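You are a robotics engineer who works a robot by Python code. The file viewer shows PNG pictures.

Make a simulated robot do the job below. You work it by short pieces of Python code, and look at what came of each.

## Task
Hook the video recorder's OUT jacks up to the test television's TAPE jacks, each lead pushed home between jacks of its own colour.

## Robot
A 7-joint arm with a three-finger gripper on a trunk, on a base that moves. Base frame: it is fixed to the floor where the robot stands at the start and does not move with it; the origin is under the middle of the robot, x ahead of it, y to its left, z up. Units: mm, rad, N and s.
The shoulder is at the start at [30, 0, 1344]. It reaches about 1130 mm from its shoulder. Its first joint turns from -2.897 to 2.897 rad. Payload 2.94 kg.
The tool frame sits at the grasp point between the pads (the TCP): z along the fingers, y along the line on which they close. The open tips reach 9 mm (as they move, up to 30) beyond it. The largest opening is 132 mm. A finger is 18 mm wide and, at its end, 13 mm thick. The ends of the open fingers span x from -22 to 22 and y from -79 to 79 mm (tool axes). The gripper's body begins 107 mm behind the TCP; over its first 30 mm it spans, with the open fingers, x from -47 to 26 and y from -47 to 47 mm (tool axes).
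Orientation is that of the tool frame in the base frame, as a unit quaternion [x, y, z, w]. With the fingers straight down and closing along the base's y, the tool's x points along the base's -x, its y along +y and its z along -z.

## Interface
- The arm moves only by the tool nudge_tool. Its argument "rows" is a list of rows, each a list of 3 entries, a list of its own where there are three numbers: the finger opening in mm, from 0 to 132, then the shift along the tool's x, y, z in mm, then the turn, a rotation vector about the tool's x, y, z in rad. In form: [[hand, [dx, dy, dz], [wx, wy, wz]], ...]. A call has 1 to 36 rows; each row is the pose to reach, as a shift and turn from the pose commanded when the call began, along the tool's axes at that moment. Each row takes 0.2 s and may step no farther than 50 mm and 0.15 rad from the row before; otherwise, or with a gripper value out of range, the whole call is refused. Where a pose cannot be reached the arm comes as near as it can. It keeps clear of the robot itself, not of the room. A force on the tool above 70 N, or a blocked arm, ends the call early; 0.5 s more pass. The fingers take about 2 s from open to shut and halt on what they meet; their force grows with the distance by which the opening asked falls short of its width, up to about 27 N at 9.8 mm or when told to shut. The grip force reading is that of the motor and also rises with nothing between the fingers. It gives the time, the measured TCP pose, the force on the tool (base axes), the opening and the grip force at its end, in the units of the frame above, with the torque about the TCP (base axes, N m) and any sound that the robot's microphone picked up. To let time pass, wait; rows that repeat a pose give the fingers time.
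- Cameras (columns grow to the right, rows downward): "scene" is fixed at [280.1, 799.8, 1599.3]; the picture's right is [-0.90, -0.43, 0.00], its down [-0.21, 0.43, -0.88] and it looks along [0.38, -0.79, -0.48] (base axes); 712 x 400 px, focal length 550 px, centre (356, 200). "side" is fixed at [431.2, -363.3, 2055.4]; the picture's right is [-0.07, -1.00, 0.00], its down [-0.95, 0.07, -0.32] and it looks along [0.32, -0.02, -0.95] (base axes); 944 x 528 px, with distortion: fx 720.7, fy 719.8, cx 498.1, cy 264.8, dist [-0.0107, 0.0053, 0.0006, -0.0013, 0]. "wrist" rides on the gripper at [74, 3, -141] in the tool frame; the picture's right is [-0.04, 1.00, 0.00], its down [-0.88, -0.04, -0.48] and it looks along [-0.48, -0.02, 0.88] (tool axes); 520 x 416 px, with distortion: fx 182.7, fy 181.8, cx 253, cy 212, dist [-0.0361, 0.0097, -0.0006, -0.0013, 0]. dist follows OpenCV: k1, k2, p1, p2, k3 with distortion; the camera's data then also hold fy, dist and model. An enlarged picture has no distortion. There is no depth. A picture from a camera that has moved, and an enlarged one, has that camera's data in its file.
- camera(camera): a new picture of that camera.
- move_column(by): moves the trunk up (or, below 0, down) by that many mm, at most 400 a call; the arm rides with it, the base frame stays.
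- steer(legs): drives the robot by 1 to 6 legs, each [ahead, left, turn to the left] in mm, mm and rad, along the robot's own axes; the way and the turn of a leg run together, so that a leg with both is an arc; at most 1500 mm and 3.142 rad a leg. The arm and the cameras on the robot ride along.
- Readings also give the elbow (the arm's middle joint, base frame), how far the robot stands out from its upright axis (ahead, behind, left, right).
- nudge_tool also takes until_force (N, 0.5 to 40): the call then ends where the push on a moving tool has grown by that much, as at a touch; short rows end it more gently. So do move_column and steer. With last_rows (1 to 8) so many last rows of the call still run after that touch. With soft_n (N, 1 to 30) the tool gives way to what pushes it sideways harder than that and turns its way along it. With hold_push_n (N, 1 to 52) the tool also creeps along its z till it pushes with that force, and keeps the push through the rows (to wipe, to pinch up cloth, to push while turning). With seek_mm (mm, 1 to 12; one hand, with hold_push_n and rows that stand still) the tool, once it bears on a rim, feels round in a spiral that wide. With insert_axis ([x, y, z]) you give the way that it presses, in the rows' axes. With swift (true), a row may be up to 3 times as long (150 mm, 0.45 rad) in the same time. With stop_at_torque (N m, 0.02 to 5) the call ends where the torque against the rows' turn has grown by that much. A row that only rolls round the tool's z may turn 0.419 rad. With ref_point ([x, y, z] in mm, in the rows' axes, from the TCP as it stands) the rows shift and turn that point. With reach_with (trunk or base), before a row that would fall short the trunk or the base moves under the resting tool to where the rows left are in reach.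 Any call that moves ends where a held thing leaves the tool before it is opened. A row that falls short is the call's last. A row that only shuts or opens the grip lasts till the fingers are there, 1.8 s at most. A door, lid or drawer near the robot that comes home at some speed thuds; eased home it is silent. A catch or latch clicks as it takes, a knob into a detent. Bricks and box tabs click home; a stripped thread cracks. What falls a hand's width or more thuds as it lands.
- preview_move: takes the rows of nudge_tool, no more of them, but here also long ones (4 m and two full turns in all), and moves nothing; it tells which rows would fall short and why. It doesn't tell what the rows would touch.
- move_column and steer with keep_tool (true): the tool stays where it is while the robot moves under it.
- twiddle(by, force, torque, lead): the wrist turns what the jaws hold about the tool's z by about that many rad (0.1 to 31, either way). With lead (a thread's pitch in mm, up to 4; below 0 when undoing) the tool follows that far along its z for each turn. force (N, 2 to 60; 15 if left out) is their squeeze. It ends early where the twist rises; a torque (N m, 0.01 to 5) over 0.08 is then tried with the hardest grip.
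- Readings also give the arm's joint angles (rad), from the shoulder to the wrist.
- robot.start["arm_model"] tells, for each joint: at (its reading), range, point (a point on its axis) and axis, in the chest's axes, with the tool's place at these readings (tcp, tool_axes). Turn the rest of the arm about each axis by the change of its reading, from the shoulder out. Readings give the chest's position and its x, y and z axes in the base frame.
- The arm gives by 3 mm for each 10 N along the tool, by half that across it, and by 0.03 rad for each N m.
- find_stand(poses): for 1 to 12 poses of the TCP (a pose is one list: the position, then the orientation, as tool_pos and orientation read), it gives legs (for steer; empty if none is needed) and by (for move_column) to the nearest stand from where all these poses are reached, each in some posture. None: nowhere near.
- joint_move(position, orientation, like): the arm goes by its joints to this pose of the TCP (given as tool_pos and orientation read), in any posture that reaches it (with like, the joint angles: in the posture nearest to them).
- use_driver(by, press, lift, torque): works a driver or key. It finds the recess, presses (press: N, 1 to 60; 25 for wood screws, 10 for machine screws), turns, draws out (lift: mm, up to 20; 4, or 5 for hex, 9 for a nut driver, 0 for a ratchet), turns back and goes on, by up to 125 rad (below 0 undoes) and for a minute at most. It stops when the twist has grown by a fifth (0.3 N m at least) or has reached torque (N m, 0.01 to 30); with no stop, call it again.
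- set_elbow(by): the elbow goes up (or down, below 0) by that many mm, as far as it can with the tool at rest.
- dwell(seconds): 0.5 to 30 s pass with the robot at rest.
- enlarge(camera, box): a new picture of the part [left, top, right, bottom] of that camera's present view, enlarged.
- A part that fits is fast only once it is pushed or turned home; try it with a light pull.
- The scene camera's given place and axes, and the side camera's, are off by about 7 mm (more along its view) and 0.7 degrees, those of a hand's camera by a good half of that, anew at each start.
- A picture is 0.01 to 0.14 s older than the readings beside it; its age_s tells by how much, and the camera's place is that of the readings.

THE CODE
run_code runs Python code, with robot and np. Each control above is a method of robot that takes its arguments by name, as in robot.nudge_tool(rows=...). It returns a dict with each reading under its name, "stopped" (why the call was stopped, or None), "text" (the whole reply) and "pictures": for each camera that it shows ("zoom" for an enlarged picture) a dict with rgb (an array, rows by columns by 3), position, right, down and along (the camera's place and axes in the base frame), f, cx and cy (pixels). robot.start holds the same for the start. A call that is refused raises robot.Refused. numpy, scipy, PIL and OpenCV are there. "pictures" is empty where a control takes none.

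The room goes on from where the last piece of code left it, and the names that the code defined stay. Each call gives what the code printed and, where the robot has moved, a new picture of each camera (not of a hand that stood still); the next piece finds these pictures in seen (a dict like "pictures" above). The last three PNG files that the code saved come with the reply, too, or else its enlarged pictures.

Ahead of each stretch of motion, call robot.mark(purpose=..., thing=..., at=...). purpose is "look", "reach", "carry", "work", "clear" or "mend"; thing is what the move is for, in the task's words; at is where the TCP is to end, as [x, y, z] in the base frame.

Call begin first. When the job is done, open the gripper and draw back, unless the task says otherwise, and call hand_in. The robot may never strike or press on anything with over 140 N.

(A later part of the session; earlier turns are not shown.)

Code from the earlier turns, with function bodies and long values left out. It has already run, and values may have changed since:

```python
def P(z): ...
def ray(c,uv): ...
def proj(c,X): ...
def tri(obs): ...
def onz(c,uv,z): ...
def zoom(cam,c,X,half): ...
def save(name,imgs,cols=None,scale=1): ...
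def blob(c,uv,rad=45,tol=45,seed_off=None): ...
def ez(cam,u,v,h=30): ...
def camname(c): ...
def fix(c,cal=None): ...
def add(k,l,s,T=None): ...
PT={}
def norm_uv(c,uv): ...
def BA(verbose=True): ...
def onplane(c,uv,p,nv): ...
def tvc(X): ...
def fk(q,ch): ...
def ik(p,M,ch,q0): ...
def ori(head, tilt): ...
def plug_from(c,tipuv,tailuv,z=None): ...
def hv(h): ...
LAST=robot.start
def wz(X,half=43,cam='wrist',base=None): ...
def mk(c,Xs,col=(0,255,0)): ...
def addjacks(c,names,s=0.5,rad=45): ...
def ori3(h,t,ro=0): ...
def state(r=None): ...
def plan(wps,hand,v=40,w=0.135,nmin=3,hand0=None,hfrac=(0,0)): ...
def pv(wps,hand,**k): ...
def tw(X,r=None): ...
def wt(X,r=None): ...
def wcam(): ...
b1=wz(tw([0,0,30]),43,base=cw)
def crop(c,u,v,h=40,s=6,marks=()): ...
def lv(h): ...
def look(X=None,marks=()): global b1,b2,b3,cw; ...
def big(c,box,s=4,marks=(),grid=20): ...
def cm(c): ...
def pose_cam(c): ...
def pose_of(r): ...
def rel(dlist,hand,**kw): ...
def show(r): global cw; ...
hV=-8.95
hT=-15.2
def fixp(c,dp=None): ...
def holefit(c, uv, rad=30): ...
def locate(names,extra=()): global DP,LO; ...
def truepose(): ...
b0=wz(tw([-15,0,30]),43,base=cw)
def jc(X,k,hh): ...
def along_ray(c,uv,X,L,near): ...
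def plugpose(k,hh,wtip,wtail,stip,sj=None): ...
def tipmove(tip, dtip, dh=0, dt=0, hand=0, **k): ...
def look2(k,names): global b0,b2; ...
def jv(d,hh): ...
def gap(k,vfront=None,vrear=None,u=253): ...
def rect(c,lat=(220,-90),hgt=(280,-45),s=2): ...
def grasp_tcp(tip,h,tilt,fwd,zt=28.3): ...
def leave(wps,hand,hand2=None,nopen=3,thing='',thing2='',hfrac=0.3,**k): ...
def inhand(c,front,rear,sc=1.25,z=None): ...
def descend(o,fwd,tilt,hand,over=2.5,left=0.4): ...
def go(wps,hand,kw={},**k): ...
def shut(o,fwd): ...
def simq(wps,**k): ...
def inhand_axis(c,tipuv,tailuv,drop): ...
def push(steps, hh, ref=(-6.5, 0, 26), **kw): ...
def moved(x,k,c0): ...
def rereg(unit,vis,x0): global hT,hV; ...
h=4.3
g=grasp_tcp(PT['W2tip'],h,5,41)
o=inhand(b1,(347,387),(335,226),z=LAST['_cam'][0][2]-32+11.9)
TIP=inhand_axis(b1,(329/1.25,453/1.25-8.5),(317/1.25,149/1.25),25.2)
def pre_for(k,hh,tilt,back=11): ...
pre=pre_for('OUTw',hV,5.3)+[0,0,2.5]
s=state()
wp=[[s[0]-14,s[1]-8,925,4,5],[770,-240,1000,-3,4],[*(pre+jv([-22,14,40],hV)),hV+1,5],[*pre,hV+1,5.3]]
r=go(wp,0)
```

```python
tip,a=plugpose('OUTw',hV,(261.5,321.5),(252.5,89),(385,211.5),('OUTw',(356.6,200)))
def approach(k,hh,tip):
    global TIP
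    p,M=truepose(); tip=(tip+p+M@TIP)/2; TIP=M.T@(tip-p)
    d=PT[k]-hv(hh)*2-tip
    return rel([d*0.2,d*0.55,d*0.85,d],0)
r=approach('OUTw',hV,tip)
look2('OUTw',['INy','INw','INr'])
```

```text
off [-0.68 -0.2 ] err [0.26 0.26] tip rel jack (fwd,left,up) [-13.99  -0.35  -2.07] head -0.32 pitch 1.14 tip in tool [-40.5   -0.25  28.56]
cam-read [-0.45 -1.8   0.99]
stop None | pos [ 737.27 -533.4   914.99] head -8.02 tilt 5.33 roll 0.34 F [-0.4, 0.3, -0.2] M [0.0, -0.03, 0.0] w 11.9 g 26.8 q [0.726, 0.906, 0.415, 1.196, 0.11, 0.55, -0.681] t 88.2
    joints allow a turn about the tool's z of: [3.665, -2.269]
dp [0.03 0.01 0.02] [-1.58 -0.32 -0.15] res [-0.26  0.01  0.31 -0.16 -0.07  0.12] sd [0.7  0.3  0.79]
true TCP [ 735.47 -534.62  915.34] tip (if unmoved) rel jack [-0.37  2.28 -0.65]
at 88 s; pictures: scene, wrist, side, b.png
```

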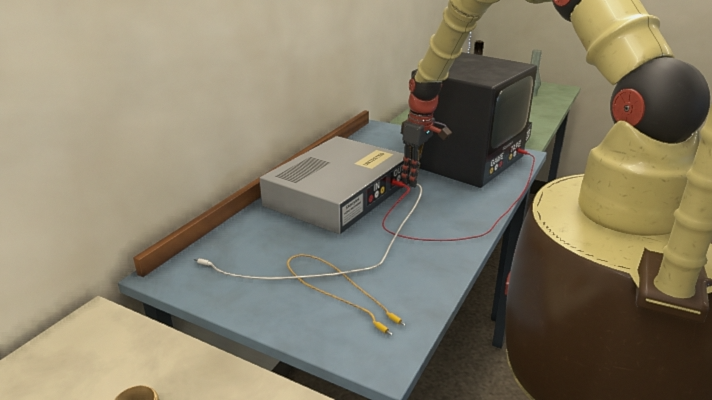

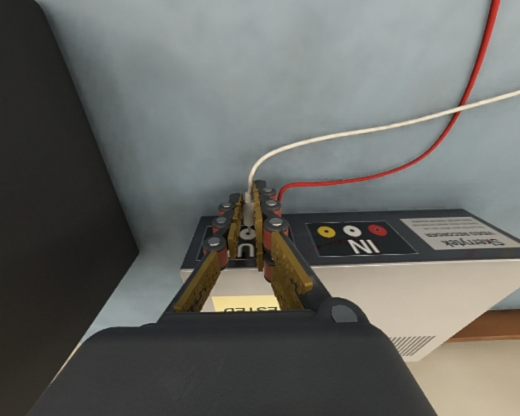

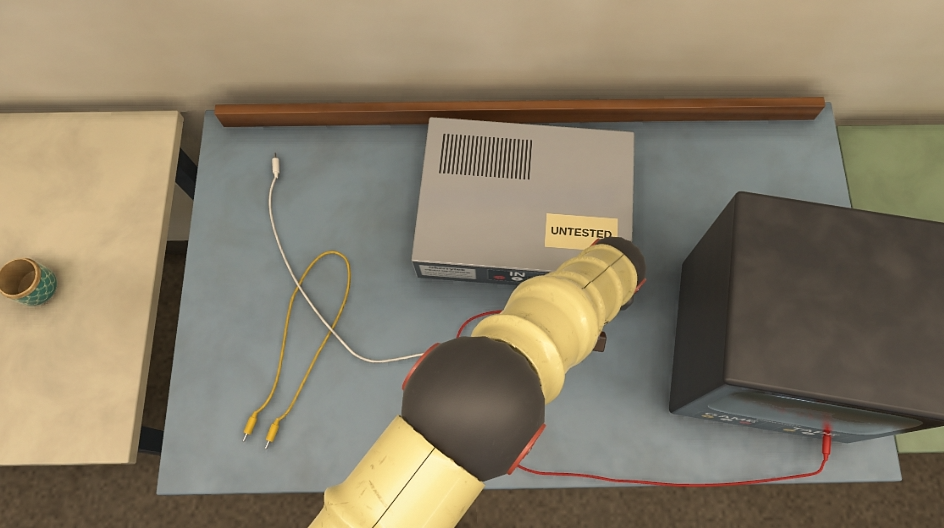

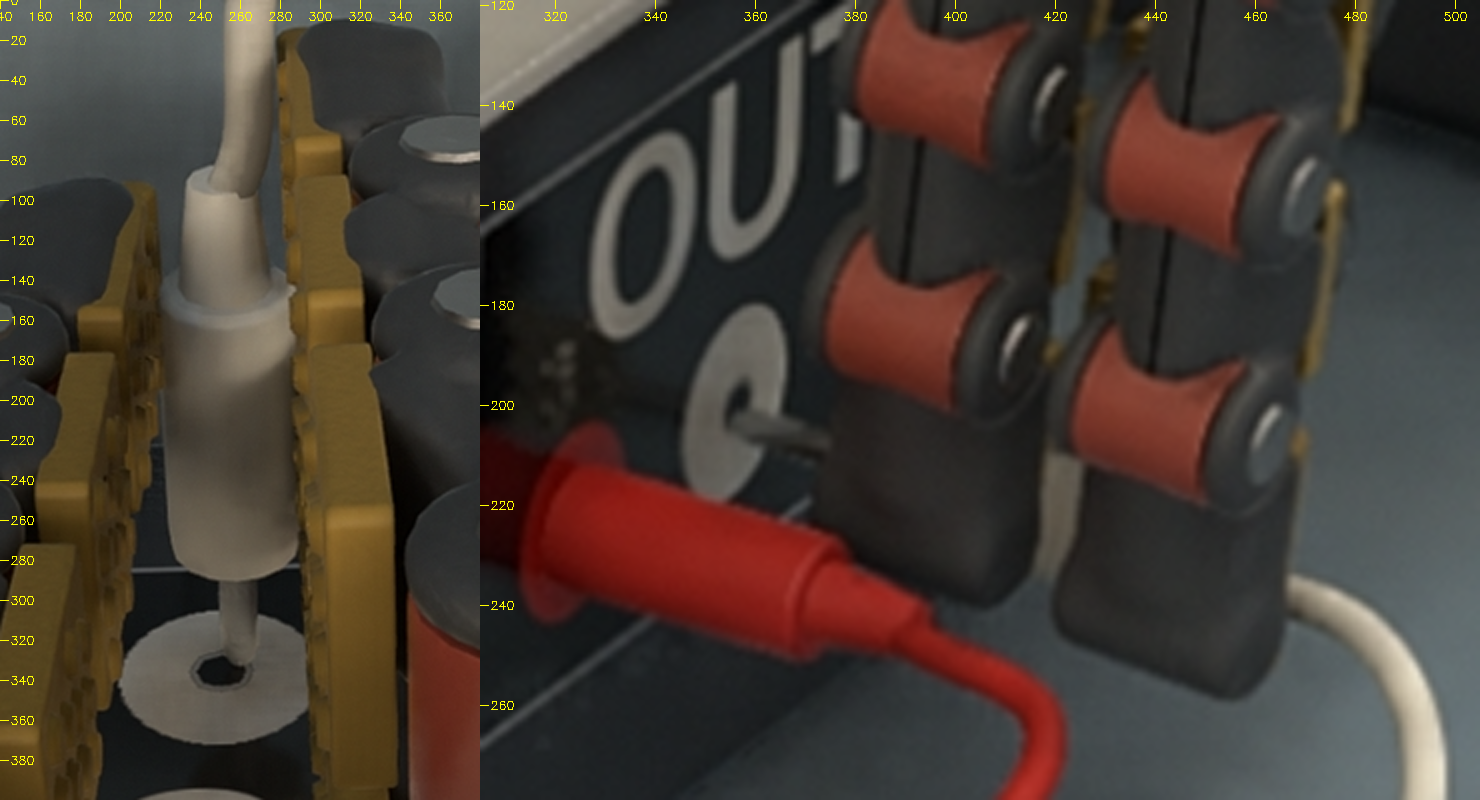

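```python
locate(['INy','INw','INr'],extra=[(PT['OUTw'],b0,np.array([250.3,334.5]))]);
tip,a=plugpose('OUTw',hV,(259.3,324.5),(250,91.5),(357.3,203.3),('OUTw',(356.6,200)))
e=jc(tip,'OUTw',hV); d=jv([0,-e[1],-e[2]],hV)
r=rel([d*0.6,d],0)
look2('OUTw',['INy','INw','INr'])
```

```text
dp [-0.09  0.02  0.02] [-2.07 -0.58  0.63] res [-0.2   0.17  0.15 -0.28  0.37 -0.18 -0.33  0.27] sd [0.33 0.22 0.42]
off [-0.68 -0.2 ] err [0.18 0.18] tip rel jack (fwd,left,up) [-0.01  1.81 -0.65] head -0.19 pitch 1.89 tip in tool [-41.2   -0.38  29.57]
cam-read [ 0.09 -1.29 -0.57]
stop None | pos [ 737.25 -535.04  915.91] head -8.03 tilt 5.31 roll 0.39 F [1.1, 0.6, -0.2] M [-0.01, 0.01, 0.0] w 11.9 g 27.1 q [0.728, 0.904, 0.415, 1.194, 0.11, 0.552, -0.682] t 89.1
    joints allow a turn about the tool's z of: [3.665, -2.269]
dp [0.03 0.   0.1 ] [-1.91 -0.31  0.51] res [-0.16  0.15 -0.01 -0.18  0.16  0.01] sd [0.7  0.31 0.8 ]
true TCP [ 735.38 -536.    916.14] tip (if unmoved) rel jack [-0.25  1.01  0.12]
at 89 s; pictures: scene, wrist, side, b.png
```

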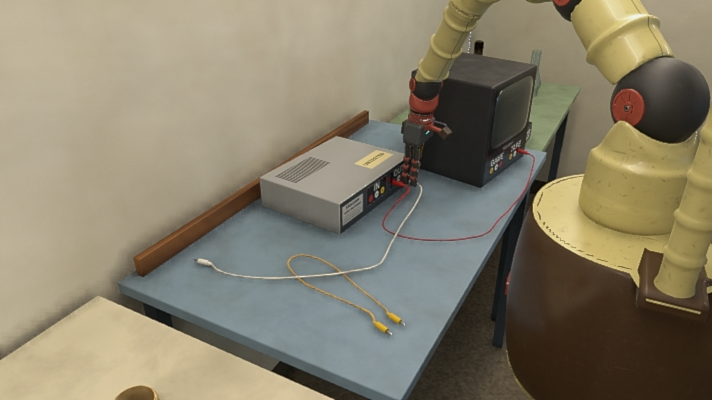

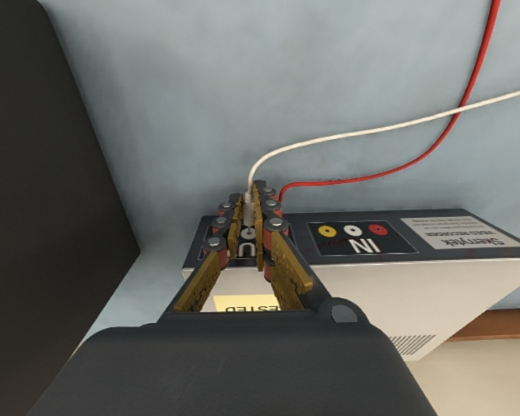

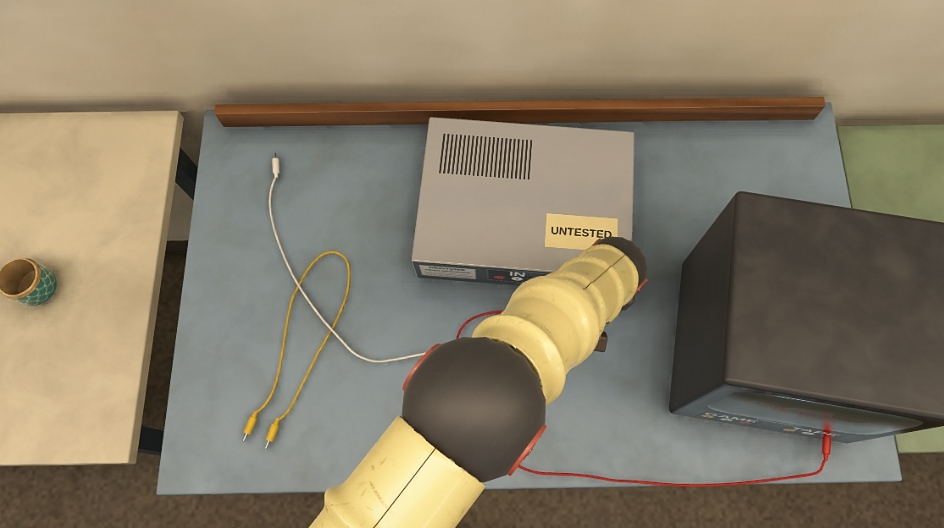

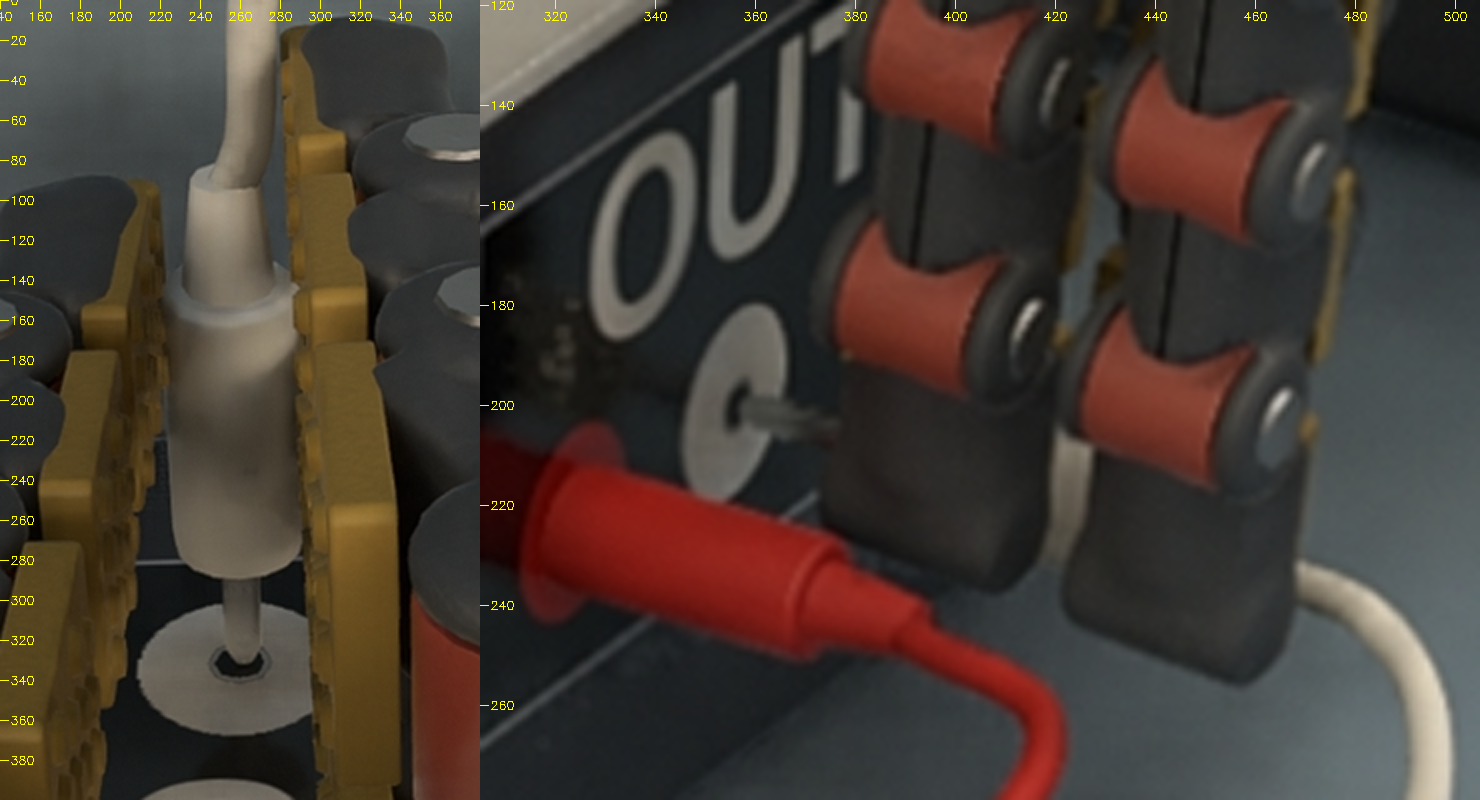

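```python
robot.mark(purpose='work',thing='white lead, push home in the recorder OUT white jack',at=[float(x) for x in state()[:3]+hv(hV)*14])
r=push([(x,-0.3,0,max(0,(x-10)*0.06)) for x in (1.5,3.5,6,9,12,15,17.5,19.5,21,22.5,23.7)],hV,until_force=27)
look2('OUTw',['INy','INw','INr'])
```

```text
cam-read [ 0.23 -2.38  0.58]
stop None | pos [ 752.11 -537.79  915.39] head -7.69 tilt 5.17 roll 0.64 F [-18.9, 4.9, 4.1] M [0.13, 0.38, 0.06] w 11.9 g 26.4 q [0.716, 0.953, 0.387, 1.136, 0.106, 0.597, -0.672] t 91.7
    joints allow a turn about the tool's z of: [3.665, -2.269]
    heard: snap
dp [0.07 0.   0.06] [-2.4  -0.36  0.28] res [-0.24 -0.01  0.15 -0.13  0.08  0.1 ] sd [0.66 0.3  0.81]
true TCP [ 749.82 -539.35  915.96] tip (if unmoved) rel jack [14.45  0.38 -0.18]
at 92 s; pictures: scene, wrist, side, b.png
```

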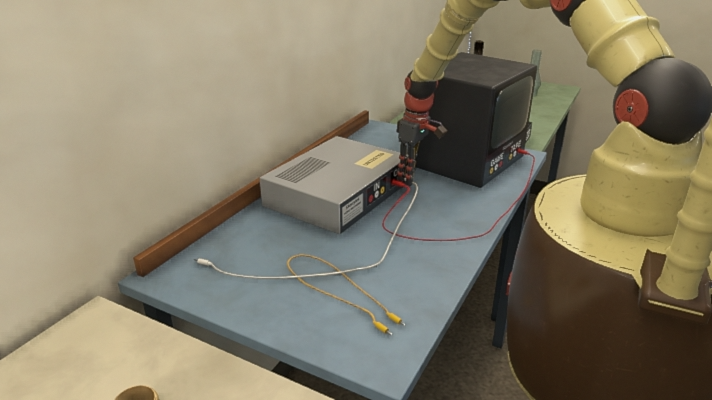

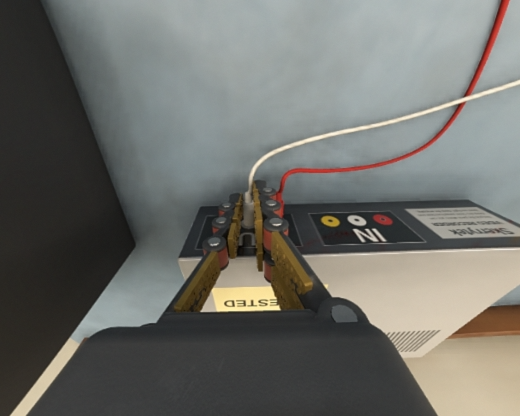

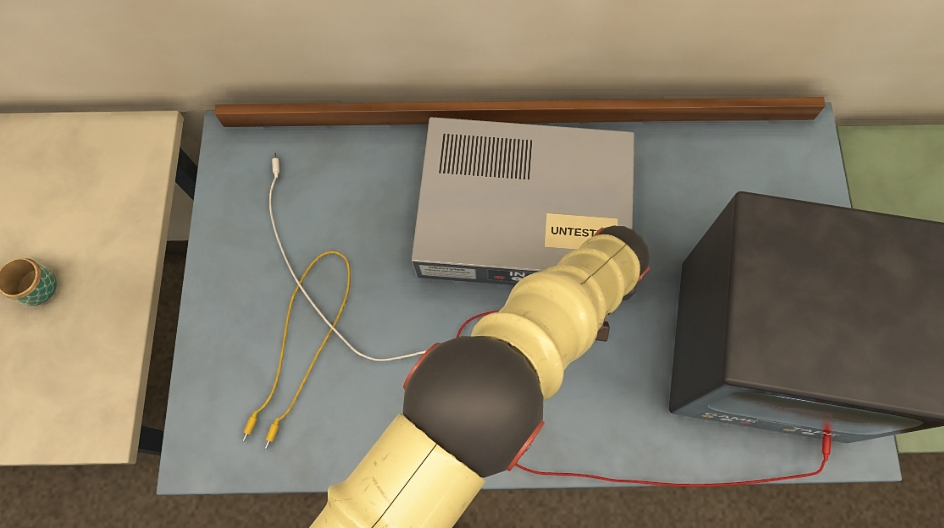

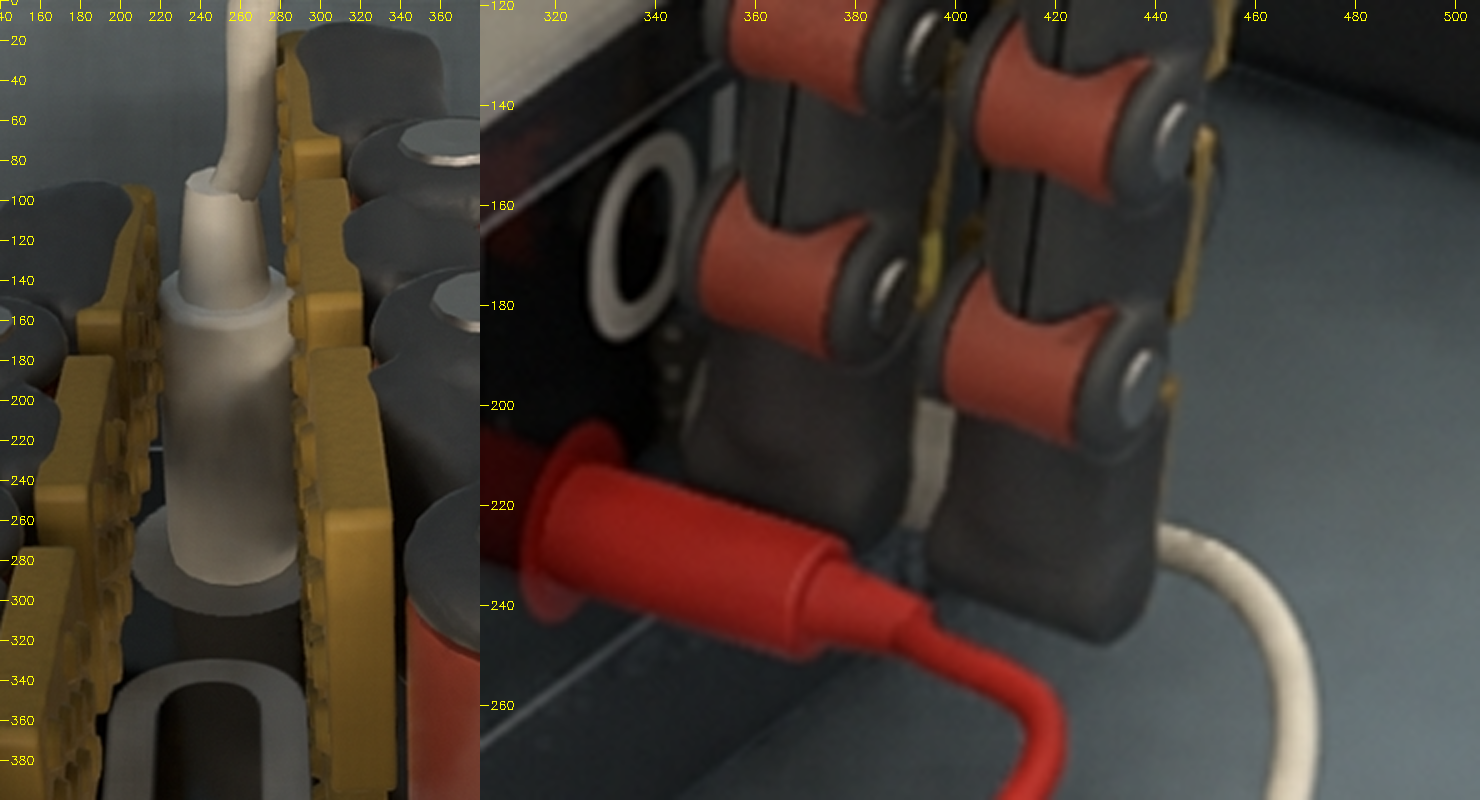

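```python
gap('OUTw',292,163,256)
robot.mark(purpose='work',thing='white lead, light pull to check',at=[float(x) for x in state()[:3]])
p_before=truepose()[0]
r=rel([-hv(hV)*x for x in (4,8,10,10.8)],0)
look2('OUTw',['INy','INw','INr'])
pull=np.array(r['ft_force'])@hv(hV); mv=(truepose()[0]-p_before)@hv(hV); print('pull',pull,'moved',mv)
assert pull>1.5 and mv>-1.0
h=4.2; g=grasp_tcp(PT['W1tip'],h,5,41.5); s=state()
wp=[[*(s[:3]+jv([-6,0,32],hV)),hV+1,5],[745,-330,1000,-4,4],[*(g+[1,0,25]),h,5]]
r=leave(wp,17,24,thing='white lead, recorder end',thing2='white lead, second plug',v=44)
look(tw([-8,0,35]))
```

```text
front [-0.06  0.14  5.9 ]
rear [-26.69   0.91   5.9 ]
cam-read [-0.36 -2.3  -0.32]
stop None | pos [ 751.82 -537.75  914.44] head -7.65 tilt 5.94 roll 0.35 F [1.9, 2.7, -1.4] M [0.12, 0.06, 0.07] w 11.9 g 26.8 q [0.721, 0.93, 0.403, 1.161, 0.122, 0.565, -0.691] t 92.6
    joints allow a turn about the tool's z of: [3.665, -2.269]
dp [ 0.11 -0.01 -0.01] [-1.92 -0.09  0.94] res [-0.39 -0.16  0.46 -0.01 -0.07  0.15] sd [0.67 0.29 0.8 ]
true TCP [ 749.72 -538.99  915.21] tip (if unmoved) rel jack [14.67  0.51 -0.28]
pull 1.4568208014539135 moved -0.1594898171212169
Traceback (most recent call last):
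  File "code60", line 8, in <module>
    assert pull>1.5 and mv>-1.0
           ^^^^^^^^^^^^^^^^^^^^
AssertionError
at 93 s; pictures: scene, wrist, side, b.png
```

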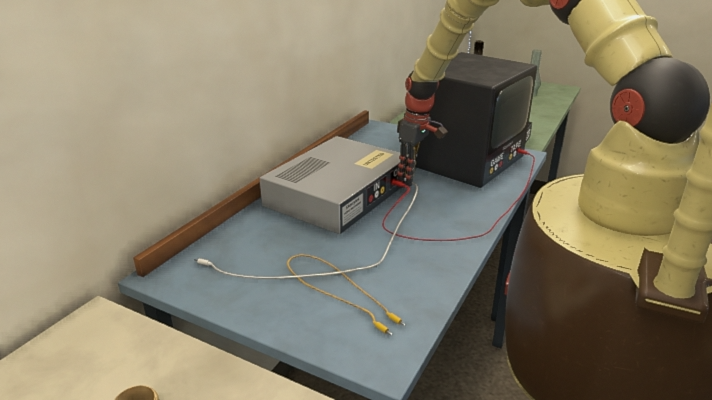

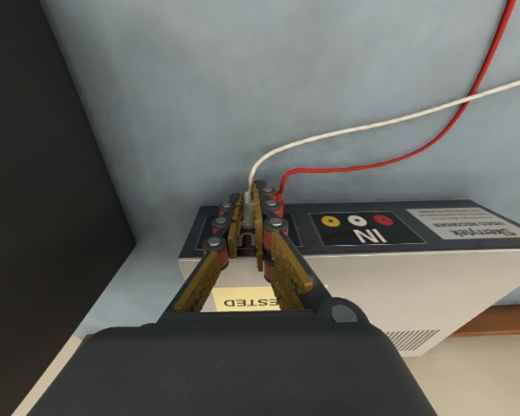

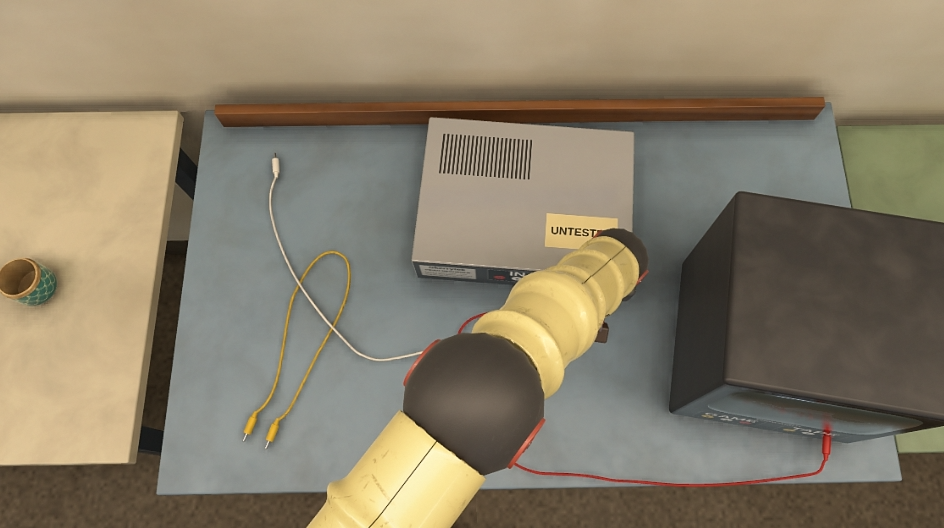

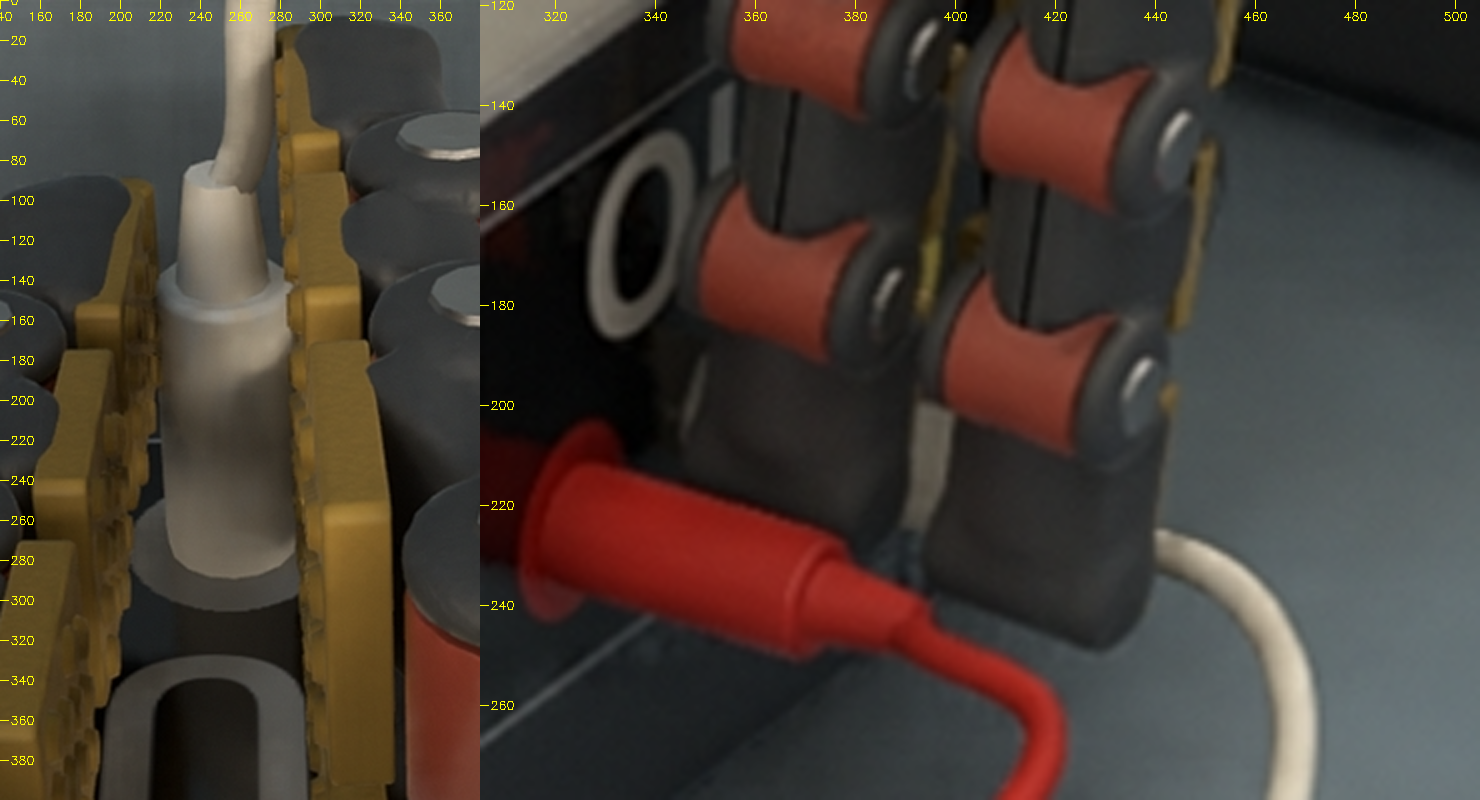

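```python
h=4.2; g=grasp_tcp(PT['W1tip'],h,5,41.5); s=state()
wp=[[*(s[:3]+jv([-6,0,32],hV)),hV+1,5],[745,-330,1000,-4,4],[*(g+[1,0,25]),h,5]]
r=leave(wp,17,24,thing='white lead, recorder end',thing2='white lead, second plug',v=44)
look(tw([-8,0,35]))
```

```text
19 every row is in reach
opened 16.6 [-0.5, 0.1, -0.1] None
cam-read [-0.43 -0.9   0.99]
stop None | pos [1048.58   -9.05  905.  ] head 3.50 tilt 5.32 roll -0.26 F [0.0, -0.3, 0.2] M [-0.01, 0.02, -0.02] w 23.8 g 0.0 q [-0.086, 1.361, 0.143, 0.63, -0.007, 0.909, 0.023] t 99.2
    joints allow a turn about the tool's z of: [2.967, -2.967]
at 99 s; pictures: scene, wrist, side, a.png
```

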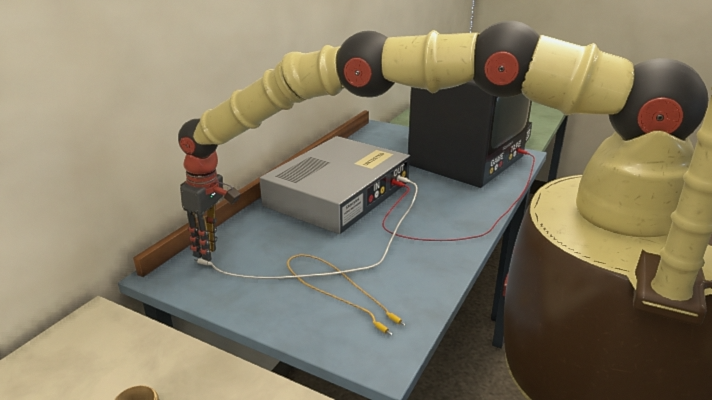

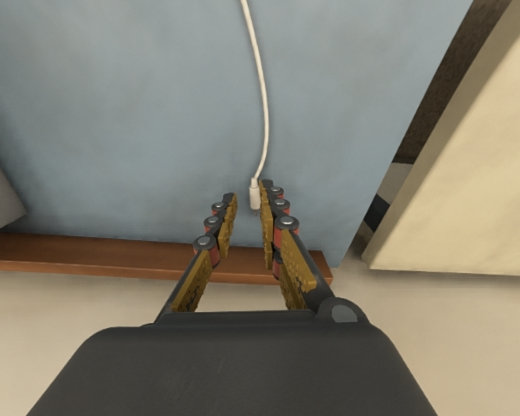

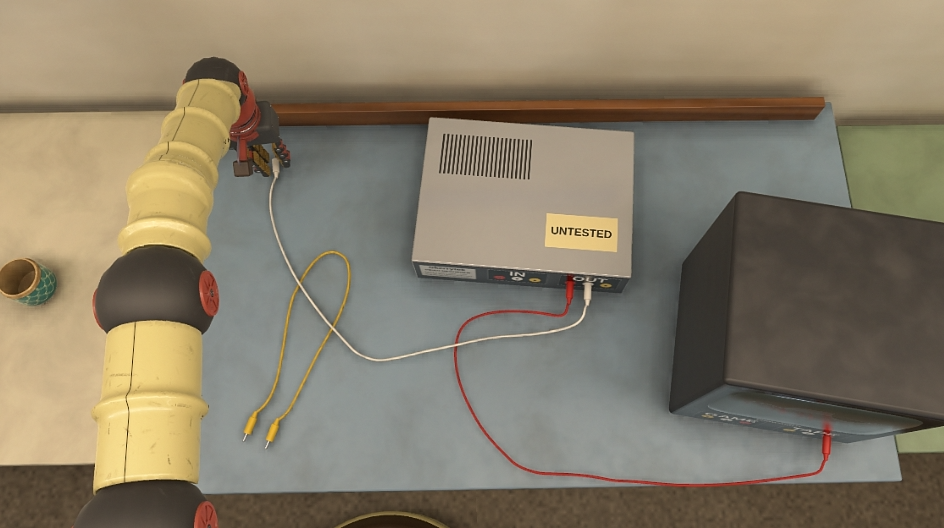

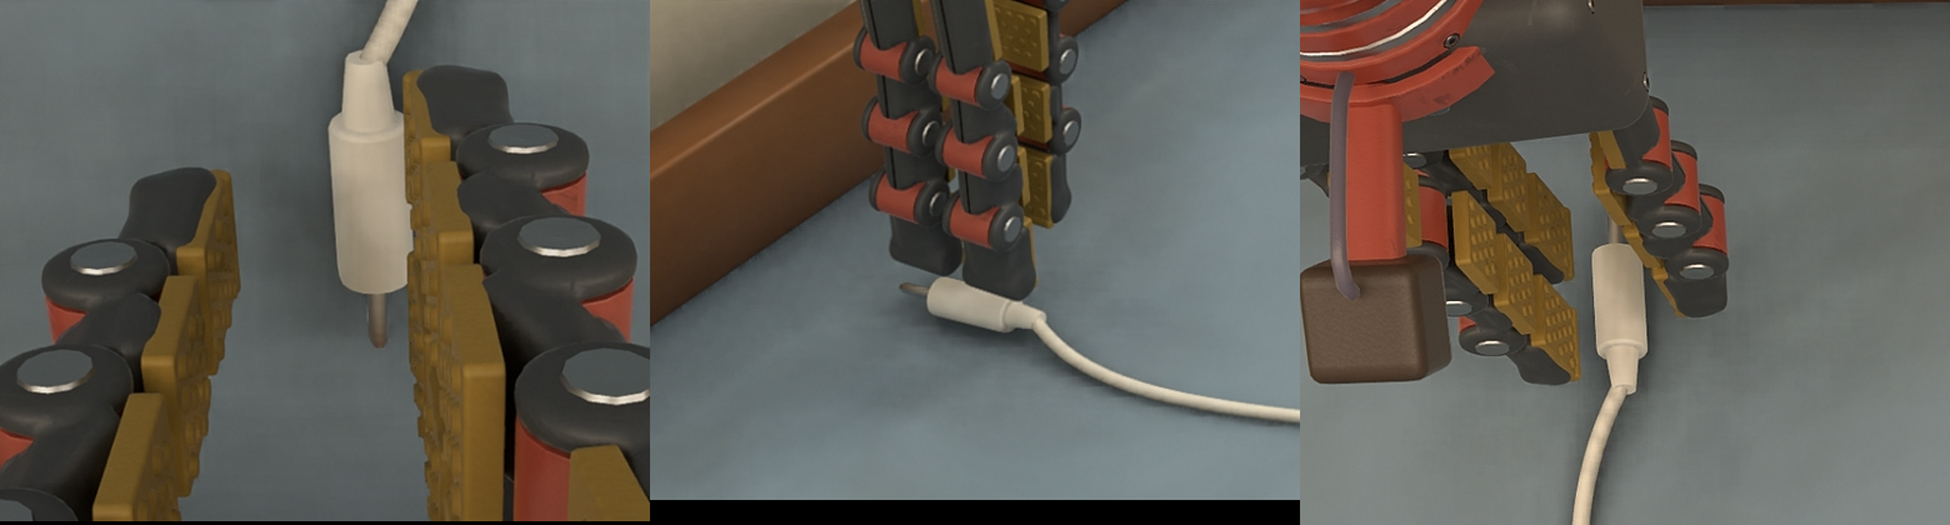

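```python
o=inhand(b1,(375,294),(368,138))
r=descend(o,27.7,5.6,24,left=-1.3,over=3.5)
look(tw([-8,0,28]))
```

```text
body front fwd, left, tcp height, dhead, len [22.83  7.25 54.99  0.24 26.57]
move [ -5.38   8.24 -23.49]
cam-read [-1.75 -1.83  0.15]
stop None | pos [1042.23    1.19  881.08] head 3.98 tilt 5.53 roll -0.17 F [-0.5, 0.2, 2.0] M [0.04, 0.04, 0.01] w 23.8 g 0.1 q [-0.096, 1.381, 0.157, 0.628, -0.003, 0.873, 0.024] t 101.9
    joints allow a turn about the tool's z of: [2.967, -2.967]
at 102 s; pictures: scene, wrist, side, a.png
```

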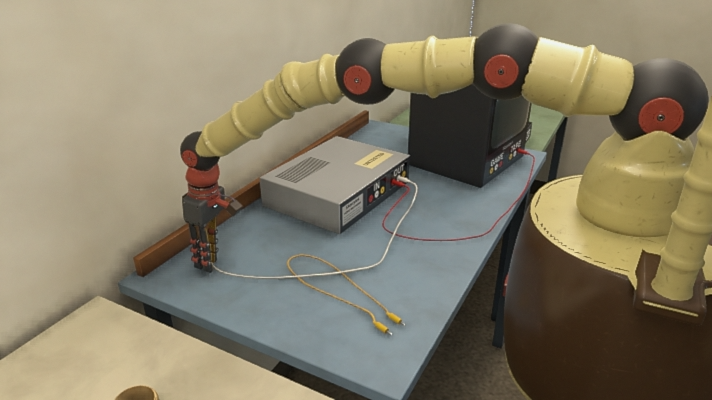

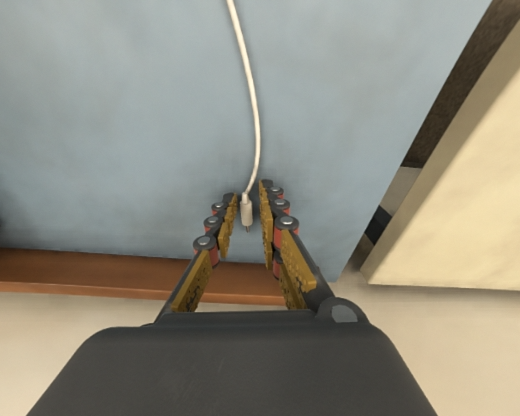

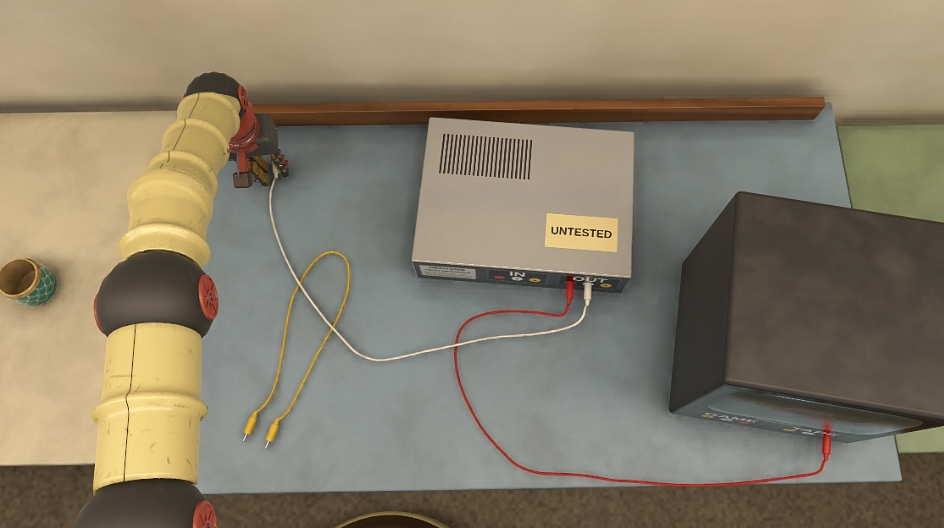

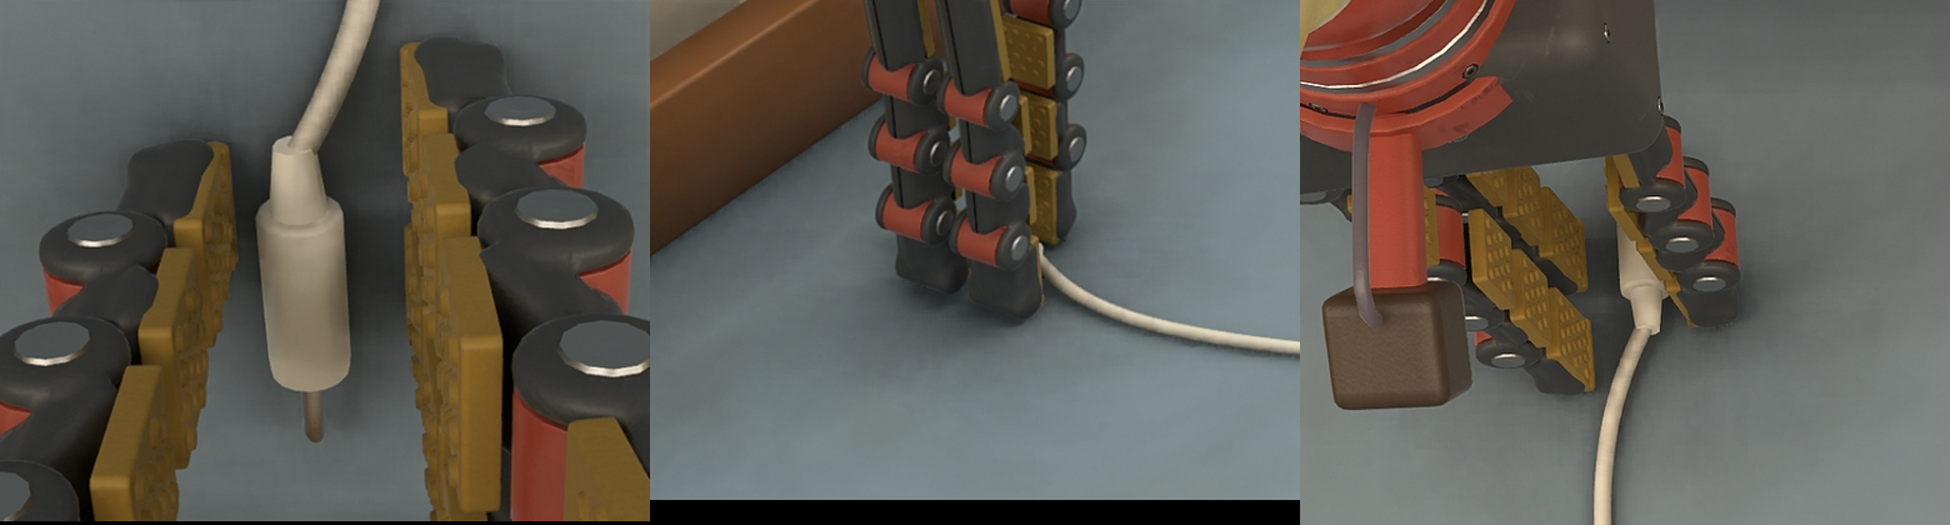

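```python
o=inhand(b1,(311,391),(301,231),z=LAST['_cam'][0][2]-32.2+11.9)
r=shut(o,28)
look(tw([-8,0,28]))
```

```text
body front fwd, left, tcp height, dhead, len [29.24 -1.87 30.65 -0.52 26.79]
cam-read [-0.74 -1.24  0.73]
stop None | pos [1041.73    0.28  879.77] head 4.01 tilt 5.44 roll -0.13 F [-2.5, -0.1, 4.1] M [0.0, 0.0, 0.04] w 11.8 g 27.1 q [-0.094, 1.395, 0.148, 0.616, -0.002, 0.881, 0.021] t 103.9
    joints allow a turn about the tool's z of: [2.967, -2.967]
at 104 s; pictures: scene, wrist, side, a.png
```

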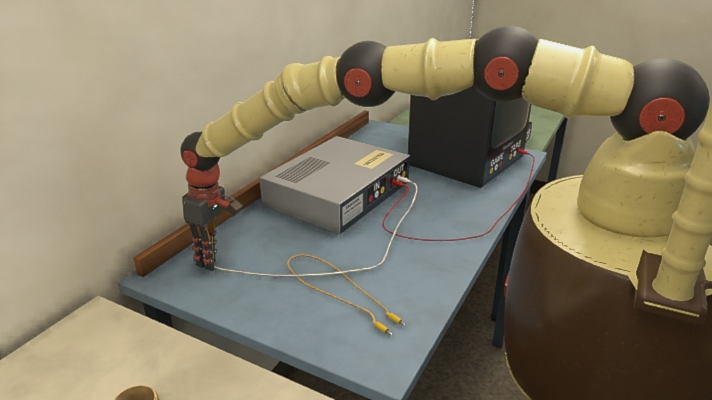

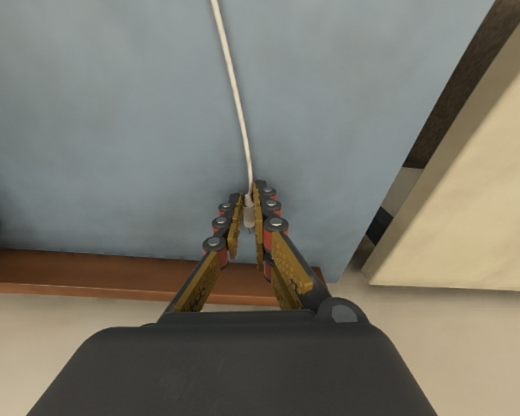

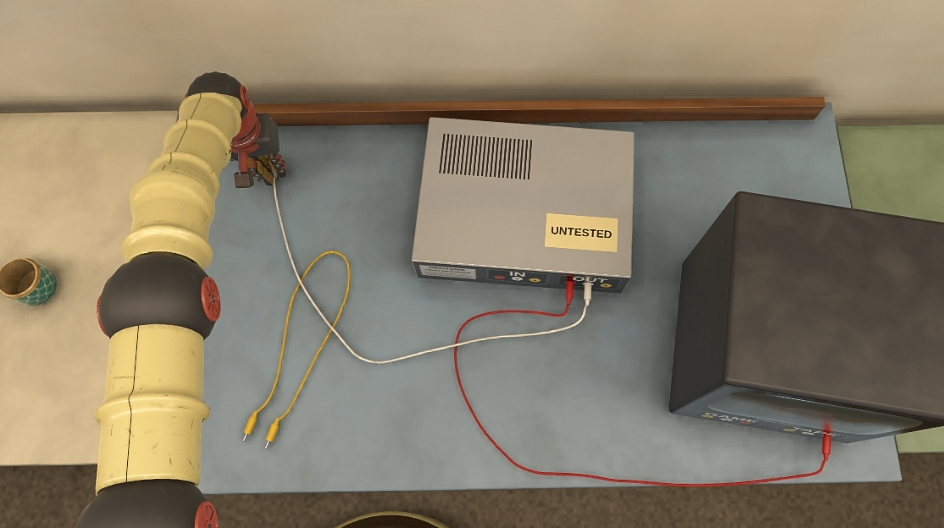

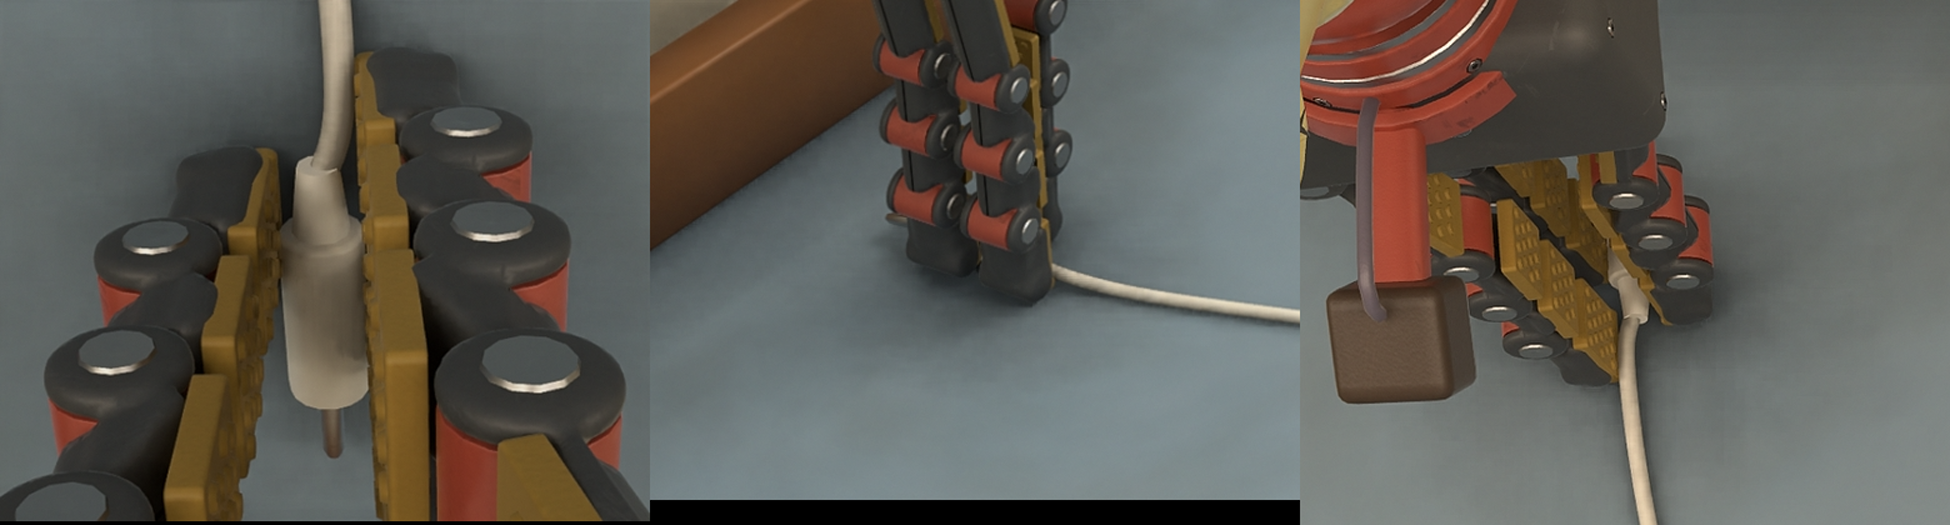

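```python
TIP=inhand_axis(b1,(333.5/1.25,458/1.25-8.5),(319/1.25,165/1.25),25.3)
pre=pre_for('TAPEw',hT,8.5,15)+[0,0,6]
robot.mark(purpose='carry',thing='white lead, to the television TAPE white jack',at=[float(x) for x in pre+hv(hT)*13-[0,0,6]])
s=state()
wp=[[s[0]-12,s[1]-8,925,4,5.4],[700,-320,1000,-4,3],[470,-620,985,-11,5],[*(pre+jv([-14,18,28],hT)),hT+0.7,8],[*pre,hT+0.7,8.5]]
print(simq(wp,v=44)[::3])
r=go(wp,0,v=44)
if not r['stopped']: look2('TAPEw',['TAPEw','GAMEr','GAMEw','GAMEy'])
```

```text
tip [-40.53   0.23  29.31] tail [ 7.71  0.75 24.67] L 48.46834521569838
[[1039.07   -1.34  893.57    4.01    5.43   -0.08    1.37    0.16    0.64   -0.      0.88    0.02    0.  ]
 [ 974.08  -53.    957.82    3.18    4.98   -0.02    1.      0.32    1.01    0.01    0.72   -0.04    0.  ]
 [ 881.67 -136.82  982.67    0.96    4.12    0.1     0.75    0.44    1.3     0.02    0.58   -0.13    0.  ]
 [ 790.67 -224.93  995.35   -1.49    3.38    0.26    0.58    0.52    1.5     0.03    0.48   -0.27    0.  ]
 [ 702.78 -316.9   999.99   -3.92    3.      0.47    0.48    0.57    1.63    0.05    0.42   -0.45    0.  ]
 [ 614.7  -408.81  998.25   -6.32    3.26    0.71    0.44    0.6     1.68    0.09    0.38   -0.68    0.  ]
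 [ 530.17 -503.81  993.36   -8.75    3.95    0.96    0.46    0.6     1.64    0.13    0.39   -0.92    0.  ]
 [ 471.15 -615.42  985.36  -10.93    4.96    1.15    0.59    0.55    1.47    0.15    0.49   -1.09    0.  ]
 [ 448.26 -739.82  971.58  -12.55    6.51    1.26    0.85    0.42    1.17    0.16    0.67   -1.16    0.  ]
 [ 445.8  -840.67  931.12  -13.17    8.32    1.31    1.2     0.24    0.8     0.17    0.85   -1.19    0.  ]]
cam-read [ 0.92 -0.82  0.39]
stop None | pos [ 446.66 -842.01  914.69] head -13.22 tilt 8.32 roll 0.37 F [-0.5, 1.1, 1.0] M [-0.01, -0.03, 0.0] w 11.8 g 27.2 q [1.302, 1.169, 0.3, 0.78, 0.178, 0.831, -1.192] t 110.9
    joints allow a turn about the tool's z of: [4.189, -1.745]
dp [ 0.05 -0.01  0.14] [-3.82 -0.43  1.21] res [-0.1   0.08 -0.03 -0.13 -0.25 -0.1   0.35  0.1 ] sd [0.36 0.31 0.45]
true TCP [ 443.3  -842.86  916.1 ] tip (if unmoved) rel jack [-20.26   5.03   1.34]
at 111 s; pictures: scene, wrist, side, b.png
```

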